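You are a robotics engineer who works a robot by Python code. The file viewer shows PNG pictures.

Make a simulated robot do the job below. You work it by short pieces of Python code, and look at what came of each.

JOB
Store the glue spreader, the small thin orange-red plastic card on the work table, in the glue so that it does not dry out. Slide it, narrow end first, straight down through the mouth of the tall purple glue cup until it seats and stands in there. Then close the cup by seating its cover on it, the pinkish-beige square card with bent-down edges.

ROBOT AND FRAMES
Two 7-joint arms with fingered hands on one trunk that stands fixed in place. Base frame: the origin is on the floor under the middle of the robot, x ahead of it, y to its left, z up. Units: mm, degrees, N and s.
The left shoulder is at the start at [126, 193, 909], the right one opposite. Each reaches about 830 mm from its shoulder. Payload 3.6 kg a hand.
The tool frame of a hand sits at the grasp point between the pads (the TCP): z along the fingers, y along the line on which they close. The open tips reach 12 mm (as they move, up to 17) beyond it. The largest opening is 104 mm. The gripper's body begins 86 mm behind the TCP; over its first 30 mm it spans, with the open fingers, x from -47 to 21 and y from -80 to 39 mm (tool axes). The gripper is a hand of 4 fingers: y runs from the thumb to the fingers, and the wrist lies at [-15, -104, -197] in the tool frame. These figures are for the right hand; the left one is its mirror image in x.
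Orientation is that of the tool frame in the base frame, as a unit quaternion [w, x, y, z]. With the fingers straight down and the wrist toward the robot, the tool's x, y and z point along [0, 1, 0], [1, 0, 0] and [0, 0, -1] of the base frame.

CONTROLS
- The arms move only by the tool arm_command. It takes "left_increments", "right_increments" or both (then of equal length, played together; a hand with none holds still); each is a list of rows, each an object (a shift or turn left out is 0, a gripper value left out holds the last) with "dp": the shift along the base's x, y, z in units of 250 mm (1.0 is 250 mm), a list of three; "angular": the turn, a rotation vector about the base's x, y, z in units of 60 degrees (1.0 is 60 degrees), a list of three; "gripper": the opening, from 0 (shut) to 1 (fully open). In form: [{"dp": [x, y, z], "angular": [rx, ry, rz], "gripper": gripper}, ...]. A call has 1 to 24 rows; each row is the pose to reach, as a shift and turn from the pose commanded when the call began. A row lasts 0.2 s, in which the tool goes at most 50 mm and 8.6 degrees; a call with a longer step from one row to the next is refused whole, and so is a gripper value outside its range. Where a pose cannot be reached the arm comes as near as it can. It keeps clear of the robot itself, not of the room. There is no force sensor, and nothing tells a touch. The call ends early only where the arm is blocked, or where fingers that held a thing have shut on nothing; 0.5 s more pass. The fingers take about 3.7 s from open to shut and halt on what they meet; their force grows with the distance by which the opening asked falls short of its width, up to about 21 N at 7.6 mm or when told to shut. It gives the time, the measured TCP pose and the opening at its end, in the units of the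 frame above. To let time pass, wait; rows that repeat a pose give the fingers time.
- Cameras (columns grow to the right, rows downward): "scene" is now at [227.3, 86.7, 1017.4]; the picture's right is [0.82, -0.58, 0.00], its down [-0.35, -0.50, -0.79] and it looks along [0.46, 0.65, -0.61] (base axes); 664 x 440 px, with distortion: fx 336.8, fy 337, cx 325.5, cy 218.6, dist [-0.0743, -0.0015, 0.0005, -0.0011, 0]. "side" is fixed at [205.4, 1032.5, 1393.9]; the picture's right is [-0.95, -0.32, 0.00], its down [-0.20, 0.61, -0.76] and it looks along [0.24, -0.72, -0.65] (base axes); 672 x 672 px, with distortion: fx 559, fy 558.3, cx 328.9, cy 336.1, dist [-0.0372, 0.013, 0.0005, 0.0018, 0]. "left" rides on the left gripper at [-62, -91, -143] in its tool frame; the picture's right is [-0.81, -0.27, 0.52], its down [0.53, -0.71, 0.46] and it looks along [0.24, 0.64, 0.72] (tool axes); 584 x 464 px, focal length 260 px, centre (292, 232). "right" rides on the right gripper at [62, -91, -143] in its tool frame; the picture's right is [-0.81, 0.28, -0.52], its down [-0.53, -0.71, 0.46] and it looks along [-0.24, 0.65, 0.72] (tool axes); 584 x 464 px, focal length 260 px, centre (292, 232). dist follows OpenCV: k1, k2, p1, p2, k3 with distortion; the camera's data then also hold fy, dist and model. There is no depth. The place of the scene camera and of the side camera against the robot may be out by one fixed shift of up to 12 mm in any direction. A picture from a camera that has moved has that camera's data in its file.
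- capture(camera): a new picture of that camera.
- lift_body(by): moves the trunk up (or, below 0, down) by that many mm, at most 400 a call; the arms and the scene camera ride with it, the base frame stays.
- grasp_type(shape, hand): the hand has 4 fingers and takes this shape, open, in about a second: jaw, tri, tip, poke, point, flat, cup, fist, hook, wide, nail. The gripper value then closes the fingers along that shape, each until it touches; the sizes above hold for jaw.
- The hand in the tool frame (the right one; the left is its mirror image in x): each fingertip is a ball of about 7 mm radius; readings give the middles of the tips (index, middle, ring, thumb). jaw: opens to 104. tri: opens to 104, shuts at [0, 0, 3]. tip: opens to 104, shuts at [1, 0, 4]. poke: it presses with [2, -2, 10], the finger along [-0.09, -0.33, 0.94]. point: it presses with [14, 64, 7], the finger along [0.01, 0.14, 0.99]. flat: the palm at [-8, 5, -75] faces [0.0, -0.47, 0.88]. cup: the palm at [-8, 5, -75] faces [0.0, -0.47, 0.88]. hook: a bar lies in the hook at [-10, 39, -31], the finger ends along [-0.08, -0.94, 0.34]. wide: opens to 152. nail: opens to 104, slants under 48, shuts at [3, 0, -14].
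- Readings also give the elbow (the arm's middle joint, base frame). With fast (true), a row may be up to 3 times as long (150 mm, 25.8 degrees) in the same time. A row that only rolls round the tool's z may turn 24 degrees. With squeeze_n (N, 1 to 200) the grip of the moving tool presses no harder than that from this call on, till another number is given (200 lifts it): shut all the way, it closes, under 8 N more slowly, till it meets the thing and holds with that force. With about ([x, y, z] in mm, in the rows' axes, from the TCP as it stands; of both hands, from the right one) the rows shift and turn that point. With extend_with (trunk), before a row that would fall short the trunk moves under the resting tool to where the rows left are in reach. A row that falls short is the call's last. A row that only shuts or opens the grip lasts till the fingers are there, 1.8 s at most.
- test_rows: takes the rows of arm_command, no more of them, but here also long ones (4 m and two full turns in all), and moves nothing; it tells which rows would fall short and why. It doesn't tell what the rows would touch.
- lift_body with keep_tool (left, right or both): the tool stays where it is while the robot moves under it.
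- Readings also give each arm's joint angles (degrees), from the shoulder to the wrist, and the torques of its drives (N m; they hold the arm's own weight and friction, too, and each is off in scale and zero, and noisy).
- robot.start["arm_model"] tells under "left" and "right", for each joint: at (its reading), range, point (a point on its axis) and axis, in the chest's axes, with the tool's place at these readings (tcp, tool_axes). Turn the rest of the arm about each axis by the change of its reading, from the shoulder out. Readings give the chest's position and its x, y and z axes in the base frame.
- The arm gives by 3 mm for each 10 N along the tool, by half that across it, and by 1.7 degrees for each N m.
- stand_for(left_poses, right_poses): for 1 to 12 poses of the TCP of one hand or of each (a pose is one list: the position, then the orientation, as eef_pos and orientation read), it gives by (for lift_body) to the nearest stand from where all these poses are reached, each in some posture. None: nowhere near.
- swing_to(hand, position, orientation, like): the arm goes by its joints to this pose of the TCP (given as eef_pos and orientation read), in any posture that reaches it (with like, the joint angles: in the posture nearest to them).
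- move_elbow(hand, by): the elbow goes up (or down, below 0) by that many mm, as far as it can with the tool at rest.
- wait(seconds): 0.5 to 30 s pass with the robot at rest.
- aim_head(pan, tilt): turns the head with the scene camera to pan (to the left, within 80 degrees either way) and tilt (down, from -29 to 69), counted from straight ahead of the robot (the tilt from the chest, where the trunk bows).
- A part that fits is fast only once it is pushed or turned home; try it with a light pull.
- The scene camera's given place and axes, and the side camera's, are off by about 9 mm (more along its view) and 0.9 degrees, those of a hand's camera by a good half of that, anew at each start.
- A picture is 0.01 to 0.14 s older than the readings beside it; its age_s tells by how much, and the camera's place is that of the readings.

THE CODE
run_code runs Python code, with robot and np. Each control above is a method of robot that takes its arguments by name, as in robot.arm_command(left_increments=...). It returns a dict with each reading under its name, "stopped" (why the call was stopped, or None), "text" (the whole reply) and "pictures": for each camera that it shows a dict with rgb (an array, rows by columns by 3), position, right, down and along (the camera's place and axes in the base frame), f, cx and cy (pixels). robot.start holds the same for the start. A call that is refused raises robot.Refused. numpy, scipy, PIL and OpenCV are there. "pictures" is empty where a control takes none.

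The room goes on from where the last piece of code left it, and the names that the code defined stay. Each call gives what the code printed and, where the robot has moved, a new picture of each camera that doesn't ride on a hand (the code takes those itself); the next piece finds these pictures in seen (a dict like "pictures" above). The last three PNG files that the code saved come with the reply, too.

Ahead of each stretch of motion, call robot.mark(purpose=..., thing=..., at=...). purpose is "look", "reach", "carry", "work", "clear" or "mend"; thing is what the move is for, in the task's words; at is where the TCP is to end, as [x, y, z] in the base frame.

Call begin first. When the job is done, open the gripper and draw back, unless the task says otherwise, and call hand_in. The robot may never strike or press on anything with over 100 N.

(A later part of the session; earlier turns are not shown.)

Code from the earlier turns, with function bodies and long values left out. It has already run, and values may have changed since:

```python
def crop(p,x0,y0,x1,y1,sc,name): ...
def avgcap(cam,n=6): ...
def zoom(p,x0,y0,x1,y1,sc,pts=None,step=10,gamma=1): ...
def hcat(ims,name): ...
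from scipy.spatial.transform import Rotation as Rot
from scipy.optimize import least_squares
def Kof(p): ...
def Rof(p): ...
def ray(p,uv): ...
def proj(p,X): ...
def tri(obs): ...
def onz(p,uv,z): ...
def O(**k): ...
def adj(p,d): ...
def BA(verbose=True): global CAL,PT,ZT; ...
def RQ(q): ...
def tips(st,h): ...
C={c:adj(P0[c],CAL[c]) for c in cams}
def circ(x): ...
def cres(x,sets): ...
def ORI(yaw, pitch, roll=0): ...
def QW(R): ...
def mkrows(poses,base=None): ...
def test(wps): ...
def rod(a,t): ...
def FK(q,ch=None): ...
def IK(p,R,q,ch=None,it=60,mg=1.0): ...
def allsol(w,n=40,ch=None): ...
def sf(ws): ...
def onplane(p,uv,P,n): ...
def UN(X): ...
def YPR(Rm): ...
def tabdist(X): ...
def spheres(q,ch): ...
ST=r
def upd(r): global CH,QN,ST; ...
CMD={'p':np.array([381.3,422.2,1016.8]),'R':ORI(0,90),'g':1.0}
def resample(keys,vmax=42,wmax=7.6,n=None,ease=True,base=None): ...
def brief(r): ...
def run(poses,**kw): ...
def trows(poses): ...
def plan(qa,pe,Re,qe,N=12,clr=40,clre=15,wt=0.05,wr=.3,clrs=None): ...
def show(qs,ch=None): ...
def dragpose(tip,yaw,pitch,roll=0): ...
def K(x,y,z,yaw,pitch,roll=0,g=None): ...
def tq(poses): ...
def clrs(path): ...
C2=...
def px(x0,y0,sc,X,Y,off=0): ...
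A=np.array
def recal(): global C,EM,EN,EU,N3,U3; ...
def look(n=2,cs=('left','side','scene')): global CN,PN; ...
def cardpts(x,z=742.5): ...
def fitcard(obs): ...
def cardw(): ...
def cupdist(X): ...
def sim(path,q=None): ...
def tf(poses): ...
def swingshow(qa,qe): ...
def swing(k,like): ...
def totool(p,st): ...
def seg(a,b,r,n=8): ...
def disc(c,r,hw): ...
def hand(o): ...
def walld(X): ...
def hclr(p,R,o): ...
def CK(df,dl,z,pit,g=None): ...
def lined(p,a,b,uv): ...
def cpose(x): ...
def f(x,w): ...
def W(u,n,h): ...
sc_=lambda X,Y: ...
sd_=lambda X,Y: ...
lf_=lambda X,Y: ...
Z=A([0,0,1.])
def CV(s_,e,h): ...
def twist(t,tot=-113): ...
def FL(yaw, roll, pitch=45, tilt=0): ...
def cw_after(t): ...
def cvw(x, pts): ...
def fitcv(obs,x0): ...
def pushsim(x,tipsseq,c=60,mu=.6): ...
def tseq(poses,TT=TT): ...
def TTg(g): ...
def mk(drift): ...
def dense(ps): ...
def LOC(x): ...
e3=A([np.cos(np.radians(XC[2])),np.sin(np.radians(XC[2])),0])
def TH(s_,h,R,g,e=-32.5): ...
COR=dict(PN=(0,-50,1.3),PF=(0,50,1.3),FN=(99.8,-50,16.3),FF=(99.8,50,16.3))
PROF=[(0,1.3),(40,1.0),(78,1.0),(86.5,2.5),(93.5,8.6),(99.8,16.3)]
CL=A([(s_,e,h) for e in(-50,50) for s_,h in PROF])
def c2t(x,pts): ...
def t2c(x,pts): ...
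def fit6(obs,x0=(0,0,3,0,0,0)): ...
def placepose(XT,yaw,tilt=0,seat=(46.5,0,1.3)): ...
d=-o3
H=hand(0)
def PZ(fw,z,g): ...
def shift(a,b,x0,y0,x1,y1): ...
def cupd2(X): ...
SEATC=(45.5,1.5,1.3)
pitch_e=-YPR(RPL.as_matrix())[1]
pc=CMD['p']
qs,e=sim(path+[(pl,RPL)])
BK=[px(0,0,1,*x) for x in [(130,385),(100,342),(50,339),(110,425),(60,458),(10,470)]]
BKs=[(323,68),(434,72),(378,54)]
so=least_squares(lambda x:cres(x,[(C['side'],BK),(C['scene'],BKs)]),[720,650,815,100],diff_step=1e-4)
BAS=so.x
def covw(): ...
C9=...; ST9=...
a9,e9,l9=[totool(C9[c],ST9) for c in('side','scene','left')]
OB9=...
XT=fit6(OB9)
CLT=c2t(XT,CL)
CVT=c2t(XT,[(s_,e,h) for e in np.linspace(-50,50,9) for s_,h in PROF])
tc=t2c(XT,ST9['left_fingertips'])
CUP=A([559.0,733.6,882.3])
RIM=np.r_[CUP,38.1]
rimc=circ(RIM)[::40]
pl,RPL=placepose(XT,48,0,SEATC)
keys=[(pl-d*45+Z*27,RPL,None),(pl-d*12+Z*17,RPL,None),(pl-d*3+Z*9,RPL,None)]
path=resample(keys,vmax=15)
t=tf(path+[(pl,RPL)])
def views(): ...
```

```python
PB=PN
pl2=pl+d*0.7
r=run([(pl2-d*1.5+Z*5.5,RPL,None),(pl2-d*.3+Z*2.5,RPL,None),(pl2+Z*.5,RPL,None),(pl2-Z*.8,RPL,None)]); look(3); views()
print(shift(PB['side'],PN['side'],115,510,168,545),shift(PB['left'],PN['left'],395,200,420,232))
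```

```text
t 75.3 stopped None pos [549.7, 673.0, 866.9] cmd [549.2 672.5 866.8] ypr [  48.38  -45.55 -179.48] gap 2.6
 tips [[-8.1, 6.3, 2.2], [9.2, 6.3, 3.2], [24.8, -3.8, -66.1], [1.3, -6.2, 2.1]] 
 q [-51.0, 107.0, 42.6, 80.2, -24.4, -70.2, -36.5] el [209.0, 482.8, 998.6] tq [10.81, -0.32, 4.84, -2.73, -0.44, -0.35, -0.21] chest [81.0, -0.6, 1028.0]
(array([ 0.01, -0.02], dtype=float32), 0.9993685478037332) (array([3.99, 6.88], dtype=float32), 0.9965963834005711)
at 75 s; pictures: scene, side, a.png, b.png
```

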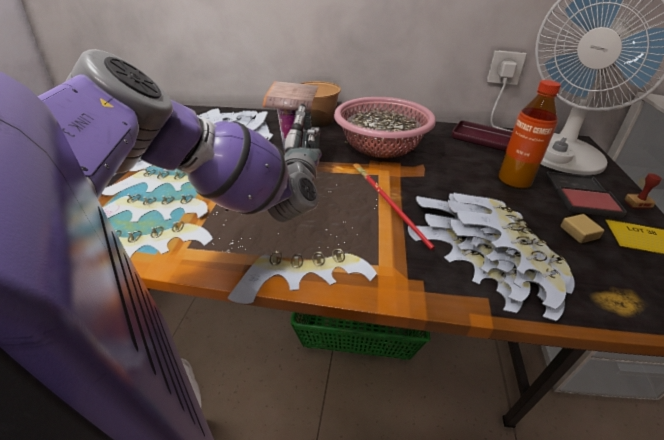

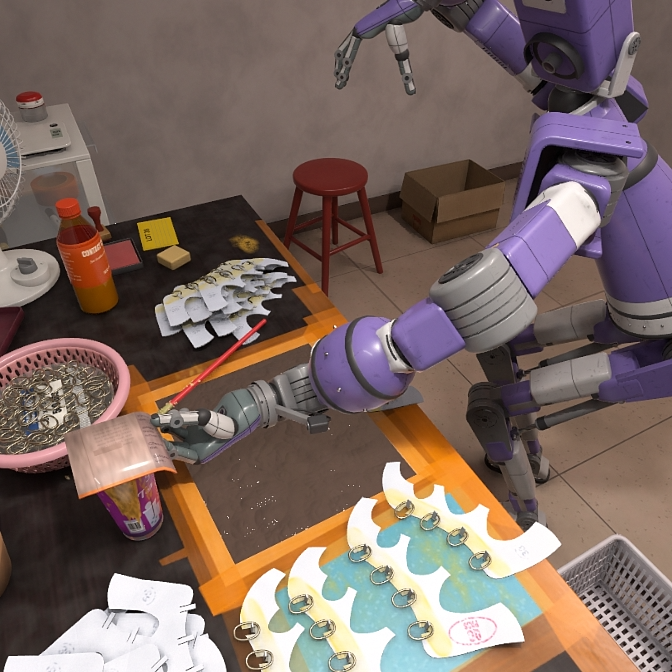

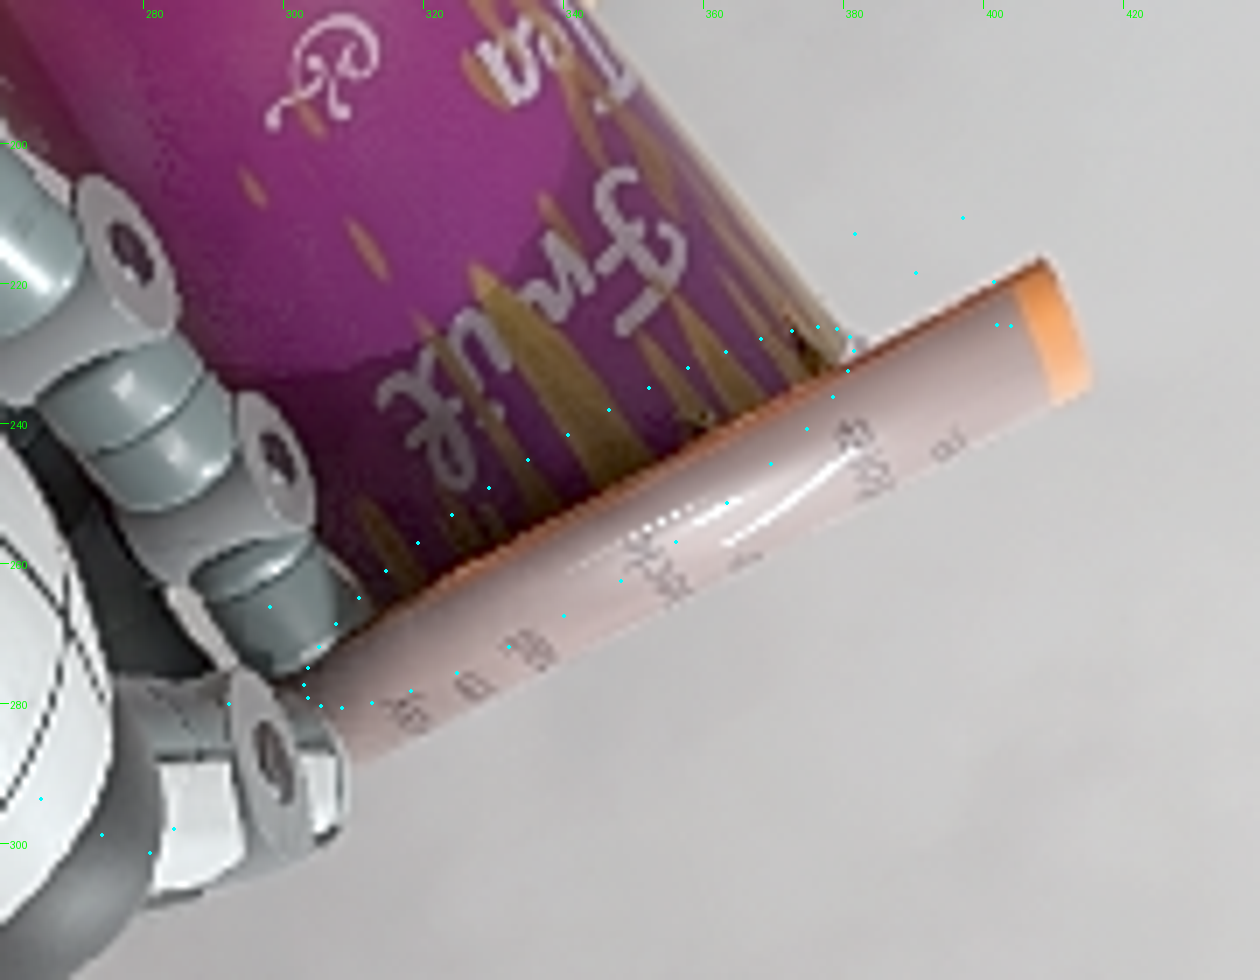

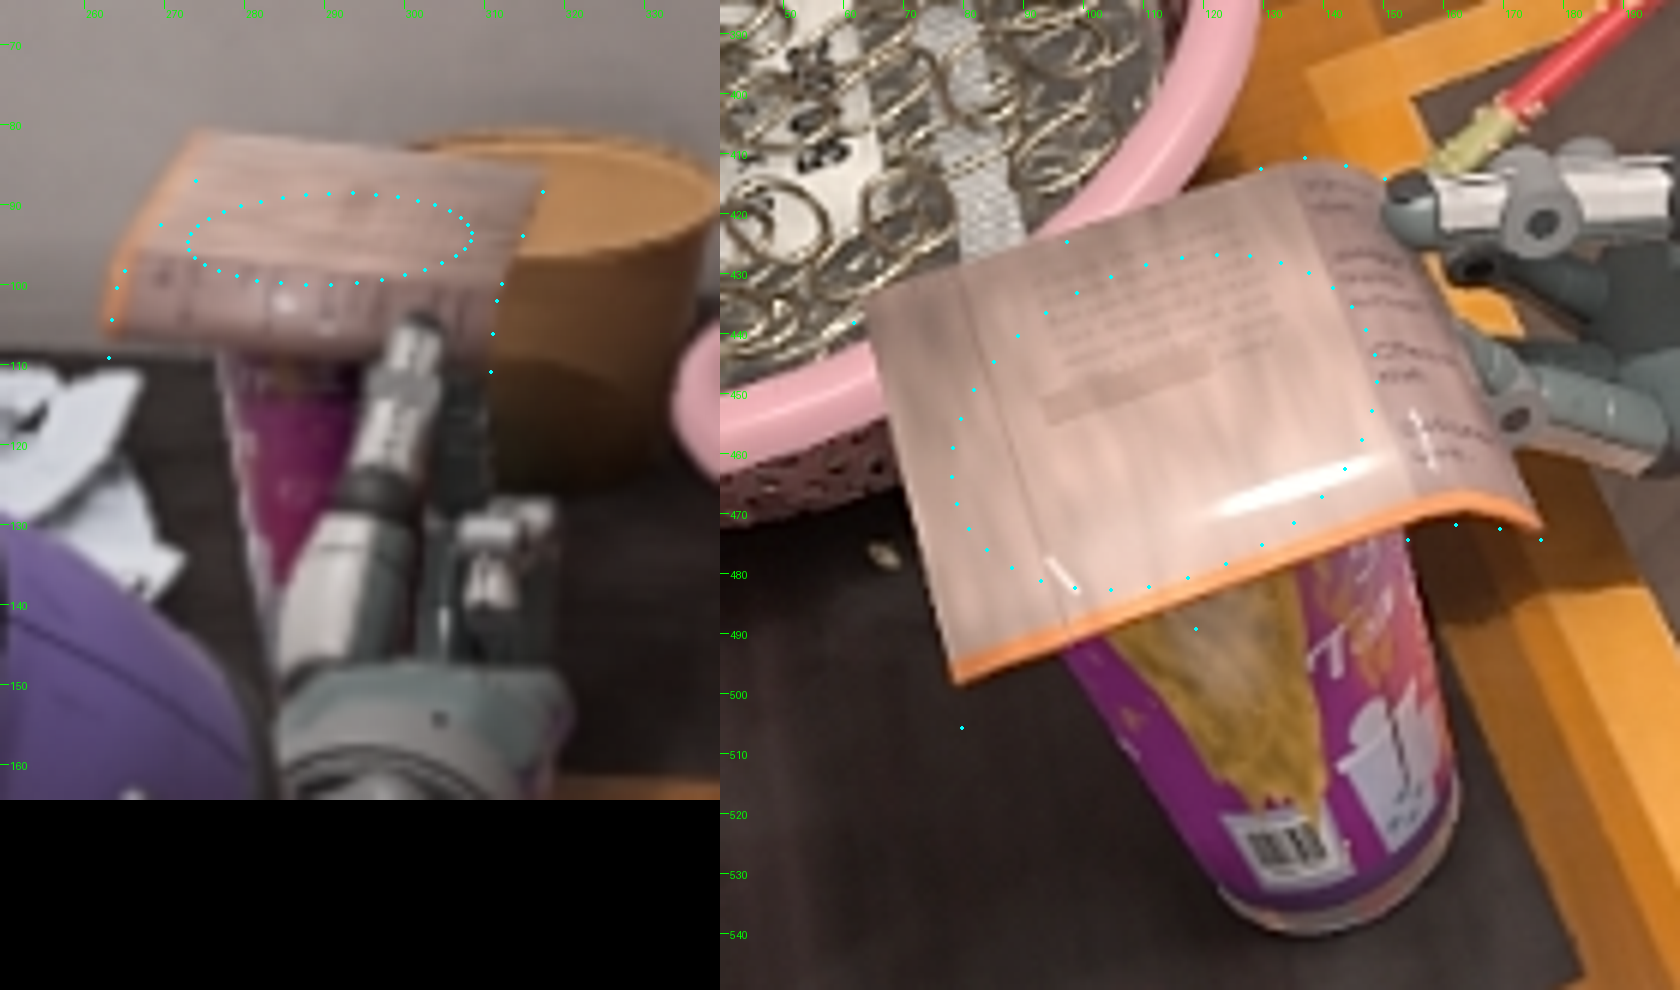

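```python
print(CMD)
views()
```

```text
{'p': array([549.21, 672.46, 866.76]), 'R': Rotation.from_matrix(array([[ 0.75,  0.47,  0.47],
                            [-0.66,  0.54,  0.52],
                            [-0.01, -0.7 ,  0.71]])), 'g': 0.0}
at 75 s; pictures: a.png, b.png
```

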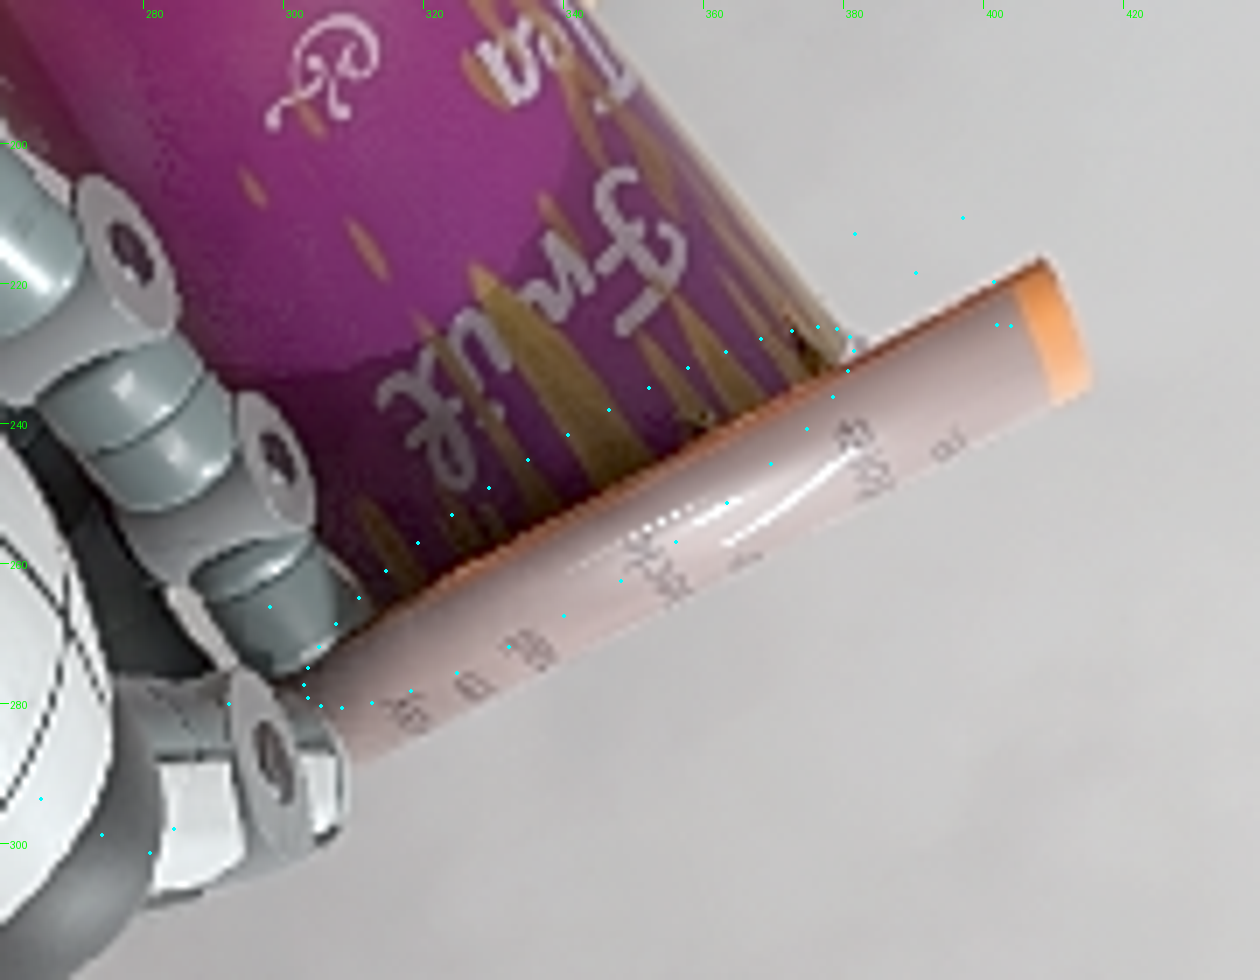

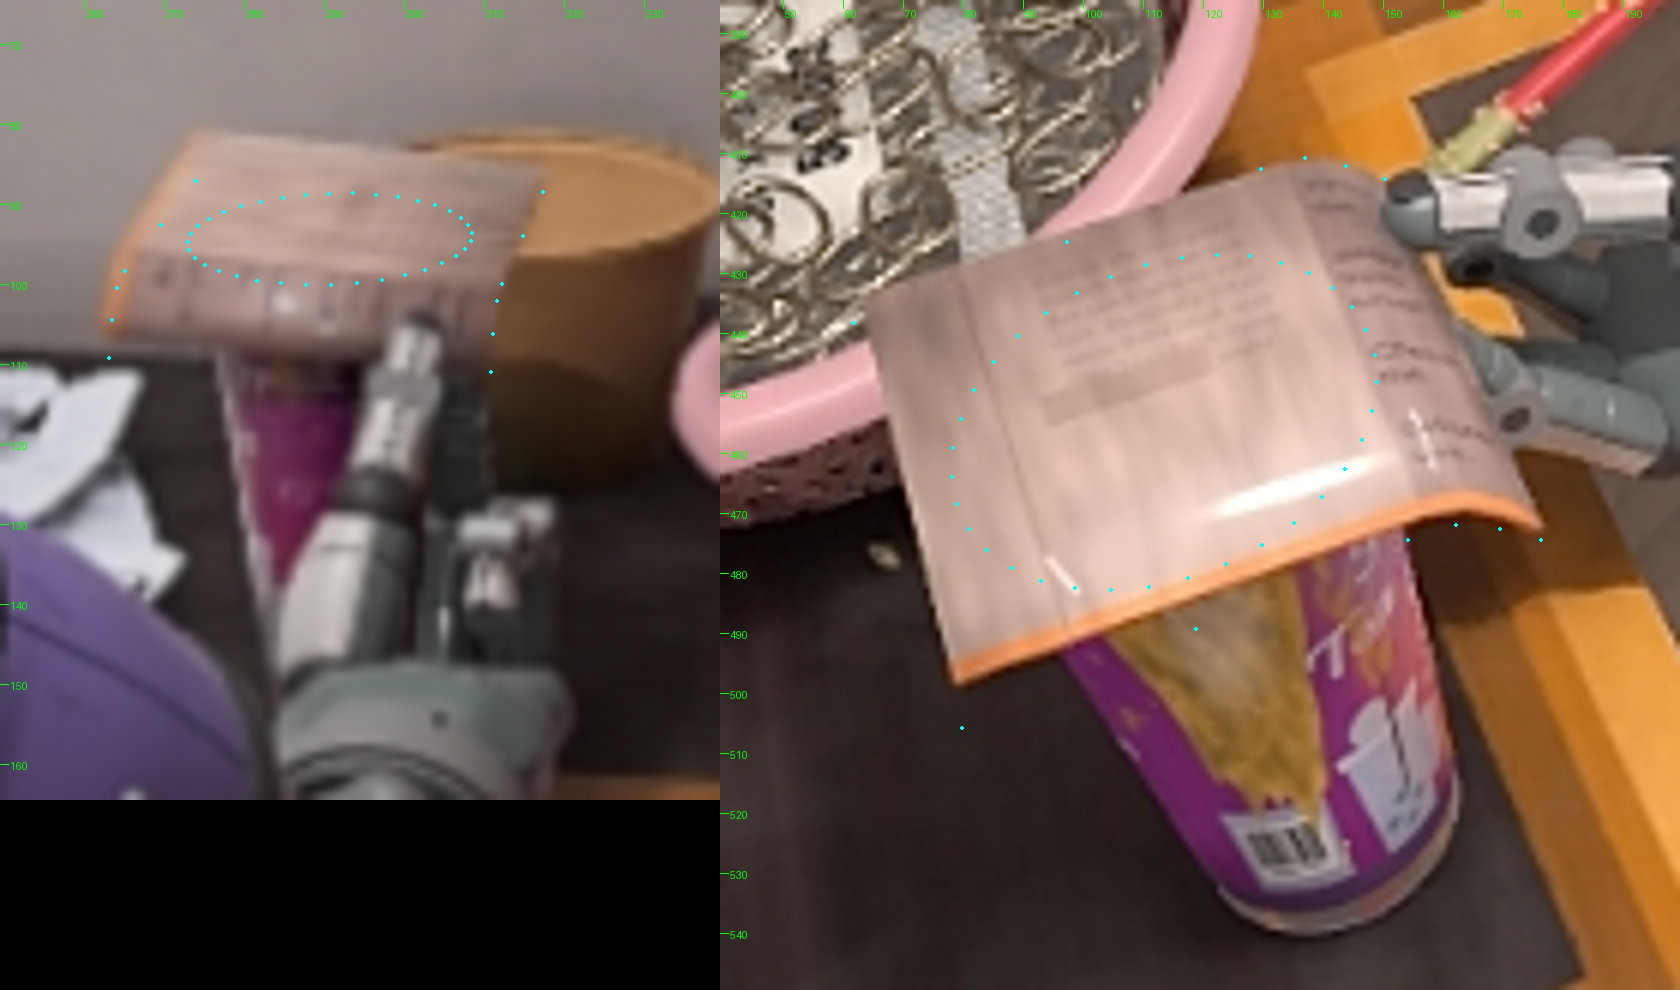

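```python
look(3)
T=tips(ST,'left'); print(T, ST['left_fingertips'])
print(np.linalg.norm(T[:,:2]-CUP[:2],axis=1))
print(COR, PROF)
print({k:v for k,v in ST.items() if k not in('pictures','text')})
from PIL import Image
Image.fromarray(np.clip(PN['left']['rgb'],0,255).astype(np.uint8)).resize((1168,928)).save('a.png')
Image.fromarray(np.clip(PN['side']['rgb'],0,255).astype(np.uint8)).resize((1344,1344)).save('b.png')
Image.fromarray(np.clip(PN['scene']['rgb'],0,255).astype(np.uint8)).resize((1328,880)).save('c.png')
```

```text
[[547.58 682.89 864.11]
 [561.05 672.01 864.71]
 [535.83 620.   822.21]
 [548.76 669.9  872.73]] [[-8.1, 6.3, 2.2], [9.2, 6.3, 3.2], [24.8, -3.8, -66.1], [1.3, -6.2, 2.1]]
[ 51.98  61.62 115.94  64.52]
{'PN': (0, -50, 1.3), 'PF': (0, 50, 1.3), 'FN': (99.8, -50, 16.3), 'FF': (99.8, 50, 16.3)} [(0, 1.3), (40, 1.0), (78, 1.0), (86.5, 2.5), (93.5, 8.6), (99.8, 16.3)]
{'stopped': None, 'time': 75.3, 'left_eef_pos': [549.7, 673.0, 866.9], 'left_orientation': [0.867, -0.353, 0.136, -0.325], 'left_finger_gap': 2.6, 'left_shape': 'tri', 'left_fingertips': [[-8.1, 6.3, 2.2], [9.2, 6.3, 3.2], [24.8, -3.8, -66.1], [1.3, -6.2, 2.1]], 'left_joint angles': [-51.0, 107.0, 42.6, 80.2, -24.4, -70.2, -36.5], 'left_joint torques': [10.81, -0.32, 4.84, -2.73, -0.44, -0.35, -0.21], 'left_elbow': [209.0, 482.8, 998.6], 'right_eef_pos': [441.6, 88.3, 1098.1], 'right_orientation': [0.001, 0.706, 0.708, 0.0], 'right_finger_gap': 103.8, 'right_shape': 'jaw', 'right_fingertips': [[6.4, 57.6, 4.2], [-11.7, 59.1, 3.8], [-28.9, 59.6, 0.7], [0.0, -59.1, 1.5]], 'right_joint angles': [158.0, 5.2, -68.6, 93.4, -95.2, 111.0, -94.0], 'right_joint torques': [12.51, 2.55, 5.82, -2.7, -0.65, -0.02, -0.04], 'right_elbow': [362.9, -196.7, 1186.5], "left joints allow a turn about the tool's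 z of": [70.0, -80.0], 'trunk travel left (down, up)': [-244.0, 292.0], 'chest position': [81.0, -0.6, 1028.0], 'chest axes': [[0.7976, 0.0, -0.6032], [0.0, 1.0, 0.0001], [0.6032, -0.0001, 0.7976]], 'head pan, tilt': [54.7, 37.6]}
at 75 s; pictures: a.png, b.png, c.png
```

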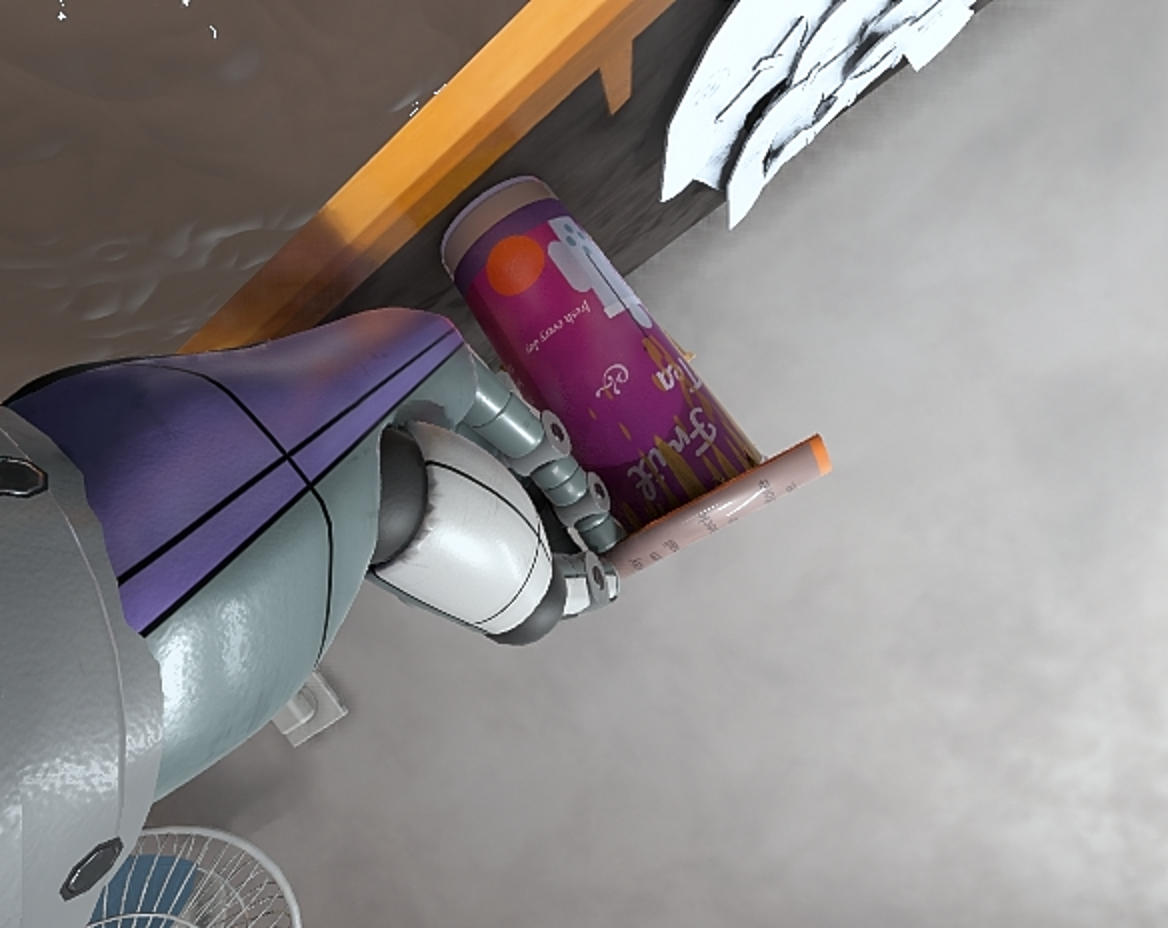

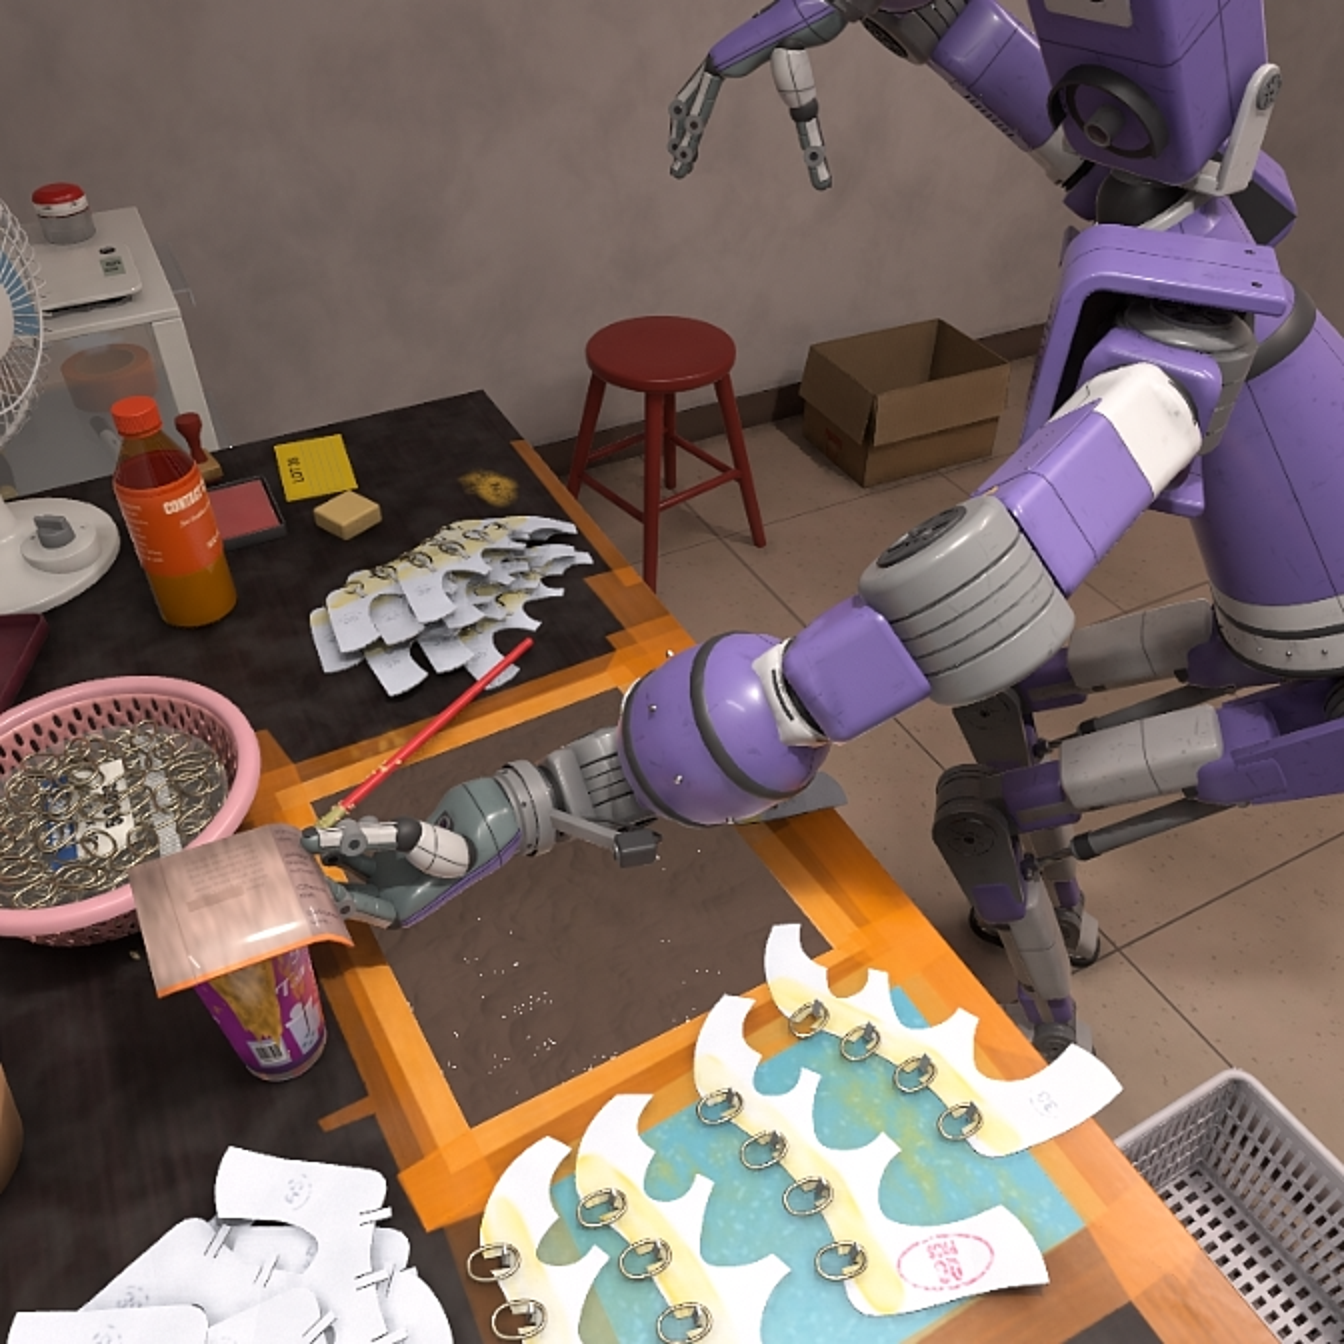

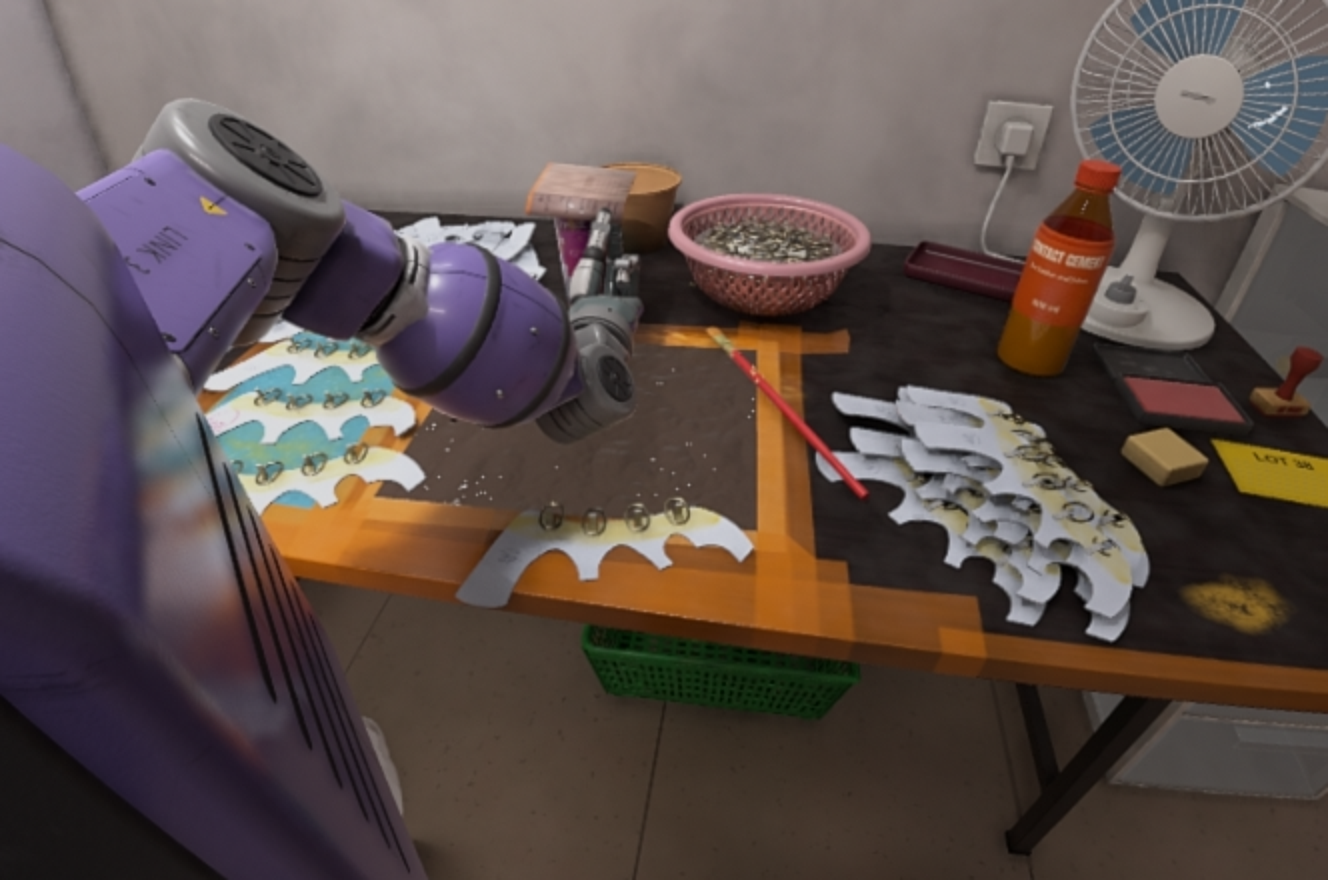

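```python
print(XT)
CLTn={k:c2t(XT,v) for k,v in COR.items()}
P0=A(ST['left_eef_pos']);R0=RQ(ST['left_orientation'])
for k,v in CLTn.items():
    w=P0+R0.apply(v); print(k,w,proj(CN['side'],w))
def cw(x,c):  # world pose of cover: x=(dd,de,dz,yaw,pitch,roll); c=(s,e(right),drop)
    c=np.atleast_2d(c).astype(float)
    loc=np.c_[-(c[:,0]-50),-c[:,1],-(c[:,2]-1.3)]
    Rm=Rot.from_euler('z',48+x[3],degrees=True)*Rot.from_euler('y',x[4],degrees=True)*Rot.from_euler('x',x[5],degrees=True)
    return A(CUP)+x[0]*d+x[1]*e3+x[2]*Z+Rm.apply(loc)
obs=[(CN['side'],(0,50,1.3),(63.2,434.0)),(CN['side'],(0,-50,1.3),(79.0,499.0)),(CN['side'],(99.8,-50,16.3),(176.5,472.5)),
(CN['scene'],(0,-50,1.3),(273.9,80.75)),(CN['scene'],(0,50,1.3),(317.6,86)),(CN['scene'],(99.8,-50,16.3),(262.4,106.75)),(CN['left'],(99.8,-50,16.3),(408.8,216.2))]
so=least_squares(lambda x:np.concatenate([proj(p_,cw(x,c))[0]-uv for p_,c,uv in obs]),np.zeros(6)); print(so.x,so.fun); XW=so.x
for o in (0,1.5,2.5,4):
    H=hand(o); W=P0+R0.apply(H[:,:3]); print(o,(cupd2(W)-H[:,3]).min(), H[np.argmin(cupd2(W)-H[:,3])])
print(d,e3)
T=tips(ST,'left'); print(np.c_[(T-CUP)@d,(T-CUP)@e3,(T-CUP)@Z])
C=cw(XW,[(s,e,h) for e in(-50,30,50) for s,h in PROF]); print(np.c_[(C-CUP)@d,(C-CUP)@e3,(C-CUP)@Z])
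```

```text
[ 0.85 -1.3   4.41  0.61  0.11 -0.83]
PN [[628.54 734.11 881.97]] [[ 61.91 438.27]]
PF [[554.14 800.92 881.74]] [[ 79.85 505.84]]
FN [[561.91 659.86 866.68]] [[150.3  414.38]]
FF [[487.51 726.68 866.45]] [[176.41 474.5 ]]
[-5.71 -0.15  5.77 -0.95 -3.75  3.42] [ 0.1  -0.03 -0.75 -0.49  0.49  0.42 -0.81  1.04 -0.76  0.01 -1.26 -0.44 -0.54  0.35]
0 3.3216778433661673 [-16.5   23.15   1.46   0.  ]
1.5 2.5664581537995517 [-16.5   24.43   1.46   0.  ]
2.5 2.0653236806702537 [-16.5   25.28   1.46   0.  ]
4 1.3173549246957066 [-16.5   26.55   1.46   0.  ]
[ 0.67  0.74 -0.  ] [ 0.74 -0.67  0.  ]
[[ -45.39   25.33  -18.19]
 [ -44.5    42.63  -17.59]
 [-100.07   58.55  -60.09]
 [ -54.28   34.88   -9.57]]
[[ 44.93 -49.1   12.02]
 [  5.01 -49.85   9.7 ]
 [-32.9  -50.57   7.21]
 [-41.29 -50.82   5.16]
 [-47.86 -51.31  -1.37]
 [-53.64 -51.88  -9.46]
 [ 43.72  30.74   7.26]
 [  3.79  30.     4.94]
 [-34.12  29.28   2.45]
 [-42.5   29.03   0.4 ]
 [-49.08  28.54  -6.13]
 [-54.85  27.97 -14.21]
 [ 43.42  50.71   6.07]
 [  3.49  49.96   3.75]
 [-34.42  49.24   1.27]
 [-42.8   48.99  -0.79]
 [-49.38  48.5   -7.32]
 [-55.15  47.93 -15.4 ]]
at 75 s; pictures: none, as the robot has not moved
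```

```python
Rlev=Rot.from_rotvec(np.radians(3.3)*(-e3))*Rot.from_rotvec(np.radians(-2.6)*d)
p1=CMD['p']+2.0*Z+1.2*d; R1=Rlev*CMD['R']
print(YPR(R1))
# predicted cover
C=cw(XW,[(0,-50,1.3),(0,50,1.3),(78,-50,1),(78,50,1),(99.8,-50,16.3),(99.8,50,16.3)]); C2=P0+(p1-CMD['p'])+Rlev.apply(C-P0)
print(np.c_[(C2-CUP)@d,(C2-CUP)@e3,(C2-CUP)@Z])
for o in (0,2.5):
    H=hand(o); W=P0+(p1-CMD['p'])+(Rlev*R0).apply(H[:,:3]); print(o,(cupd2(W)-H[:,3]).min())
path=resample([(p1,R1,0.0)],n=2)
print(tf(path)); QN=A(ST['left_joint angles'],float); qs,er=sim(path); show(qs); print(er)
print([j['range'] for j in robot.start['arm_model']['left']['joints']] if 'joints' in robot.start['arm_model']['left'] else robot.start['arm_model']['left'])
```

```text
Traceback (most recent call last):
  File "code67", line 3, in <module>
    print(YPR(R1))
          ~~~^^^^
  File "code11", line 3, in YPR
    B=ORI(0,0); e=(Rot.from_matrix(Rm)*B.inv()).as_euler('ZYX',degrees=True); return e
                   ~~~~~~~~~~~~~~~^^^^
ValueError: setting an array element with a sequence.
at 75 s; pictures: none, as the robot has not moved
```

```python
print(YPR(R1.as_matrix()))
C=cw(XW,[(0,-50,1.3),(0,50,1.3),(78,-50,1),(78,50,1),(99.8,-50,16.3),(99.8,50,16.3)]); C2=P0+(p1-CMD['p'])+Rlev.apply(C-P0)
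print(np.c_[(C2-CUP)@d,(C2-CUP)@e3,(C2-CUP)@Z])
for o in (0,2.5):
    H=hand(o); W=P0+(p1-CMD['p'])+(Rlev*R0).apply(H[:,:3]); print(o,(cupd2(W)-H[:,3]).min())
path=resample([(p1,R1,0.0)],n=2)
print(tf(path)); QN=A(ST['left_joint angles'],float); qs,er=sim(path); show(qs); print(er)
print(robot.start['arm_model']['left'])
```

```text
[ 50.66 -42.03 177.22]
[[ 47.33 -50.26   4.66]
 [ 45.74  49.72   3.34]
 [-30.65 -51.51   4.28]
 [-32.25  48.47   2.96]
 [-52.31 -52.06 -11.21]
 [-53.91  47.92 -12.53]]
0 3.3835519444558813
2.5 2.2565227886692654
every row is in reach
[-50. 106.  43.  81. -23. -69. -38.] [550. 673. 868.] [ 49. -44. 179.] el [ 205.  486. 1000.] wr [420. 501. 807.] clr 16.0 50.0
[-49. 105.  44.  83. -22. -67. -39.] [550. 673. 869.] [ 51. -42. 177.] el [ 200.  488. 1003.] wr [420. 499. 815.] clr 24.0 56.0
0.0005601437218661694
{'at': [45.99, 96.15, 57.89, 103.12, 101.12, -112.01, 19.82], 'range': [[-66.0, 170.0], [-23.0, 147.0], [-147.0, 147.0], [2.0, 144.0], [-164.0, 164.0], [-115.0, 115.0], [-172.0, 172.0]], 'point': [[20.0, 124.6, 0.0], [20.0, 192.6, 0.0], [12.8, 285.7, 7.0], [-10.9, 500.2, 51.4], [-34.3, 498.8, 145.2], [-76.0, 437.3, 326.4], [-21.8, 437.3, 316.6]], 'axis': [[0.0, -1.0, 0.0], [0.6948, 0.0, 0.7192], [0.0771, -0.9942, -0.0745], [0.9686, 0.057, 0.242], [0.2127, 0.3142, -0.9252], [-0.0604, -0.9409, -0.3334], [-0.9839, -0.0002, 0.1787]], 'slides': [False, False, False, False, False, False, False], 'tcp': [134.6, 422.3, 252.3], 'tool_axes': [[-0.0002, 1.0, -0.0003], [0.7349, 0.0003, 0.6782], [0.6782, -0.0001, -0.7349]]}
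at 75 s; pictures: scene, side
```

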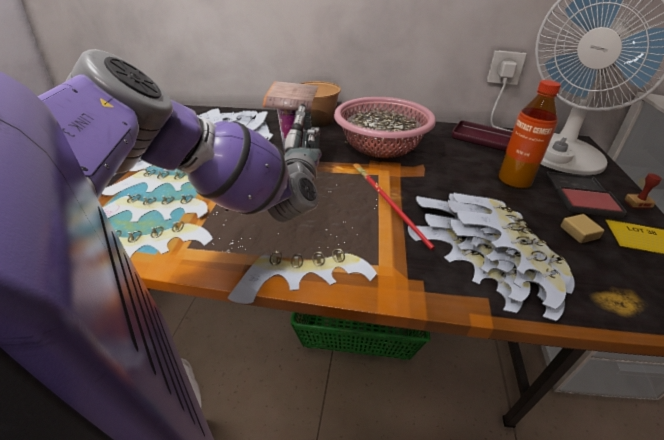

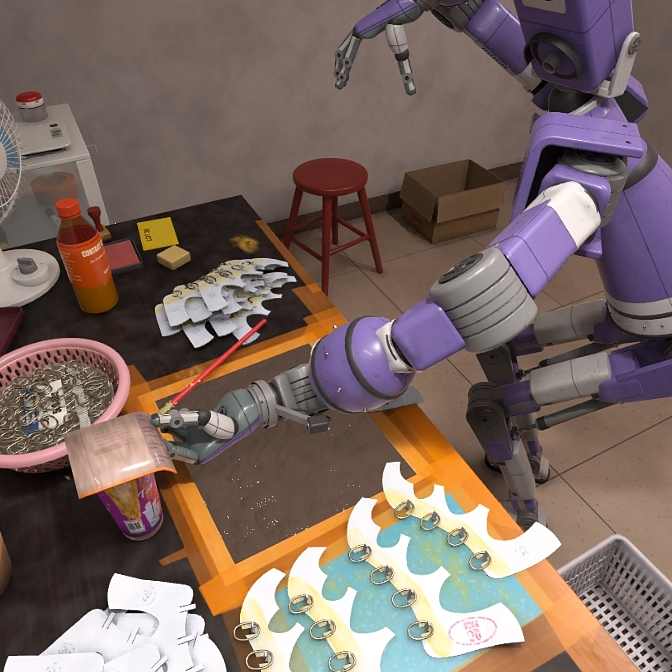

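```python
p1=CMD['p']+1.0*Z+1.2*d
robot.mark(purpose='carry',thing='cover of the glue cup',at=[float(v) for v in p1.round()])
PB=dict(PN)
r=run(resample([(p1,R1,0.0)],n=2))
look(3); views()
print(shift(PB['side']['rgb'],PN['side']['rgb'],110,495,165,545) if True else '')
```

```text
t 75.9 stopped None pos [549.8, 673.8, 867.6] cmd [550.  673.4 867.8] ypr [ 50.41 -41.96 177.37] gap 2.7
 tips [[-8.7, 6.3, 2.5], [9.2, 6.3, 3.2], [24.8, -3.8, -66.1], [1.3, -6.2, 2.1]] 
 q [-48.3, 105.1, 43.3, 83.0, -22.0, -67.4, -38.6] el [199.1, 488.7, 1003.8] tq [10.57, -0.07, 5.4, -2.3, -0.45, -0.24, -0.28] chest [80.9, -0.6, 1028.0]
Traceback (most recent call last):
  File "code69", line 6, in <module>
    print(shift(PB['side']['rgb'],PN['side']['rgb'],110,495,165,545) if True else '')
          ~~~~~^^^^^^^^^^^^^^^^^^^^^^^^^^^^^^^^^^^^^^^^^^^^^^^^^^^^^
  File "code59", line 9, in shift
    w=np.eye(2,3,dtype=np.float32); cc_,w=cv2.findTransformECC(g(a),g(b),w,cv2.MOTION_TRANSLATION,(3,100,1e-6),None,3); return w[:,2],cc_
                                                               ~^^^
  File "code59", line 8, in <lambda>
    g=lambda p_:cv2.cvtColor(p_['rgb'],cv2.COLOR_RGB2LAB)[y0:y1,x0:x1,1].astype(np.float32)
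                             ~~^^^^^^^
IndexError: only integers, slices (`:`), ellipsis (`...`), numpy.newaxis (`None`) and integer or boolean arrays are valid indices
at 76 s; pictures: scene, side, a.png, b.png
```

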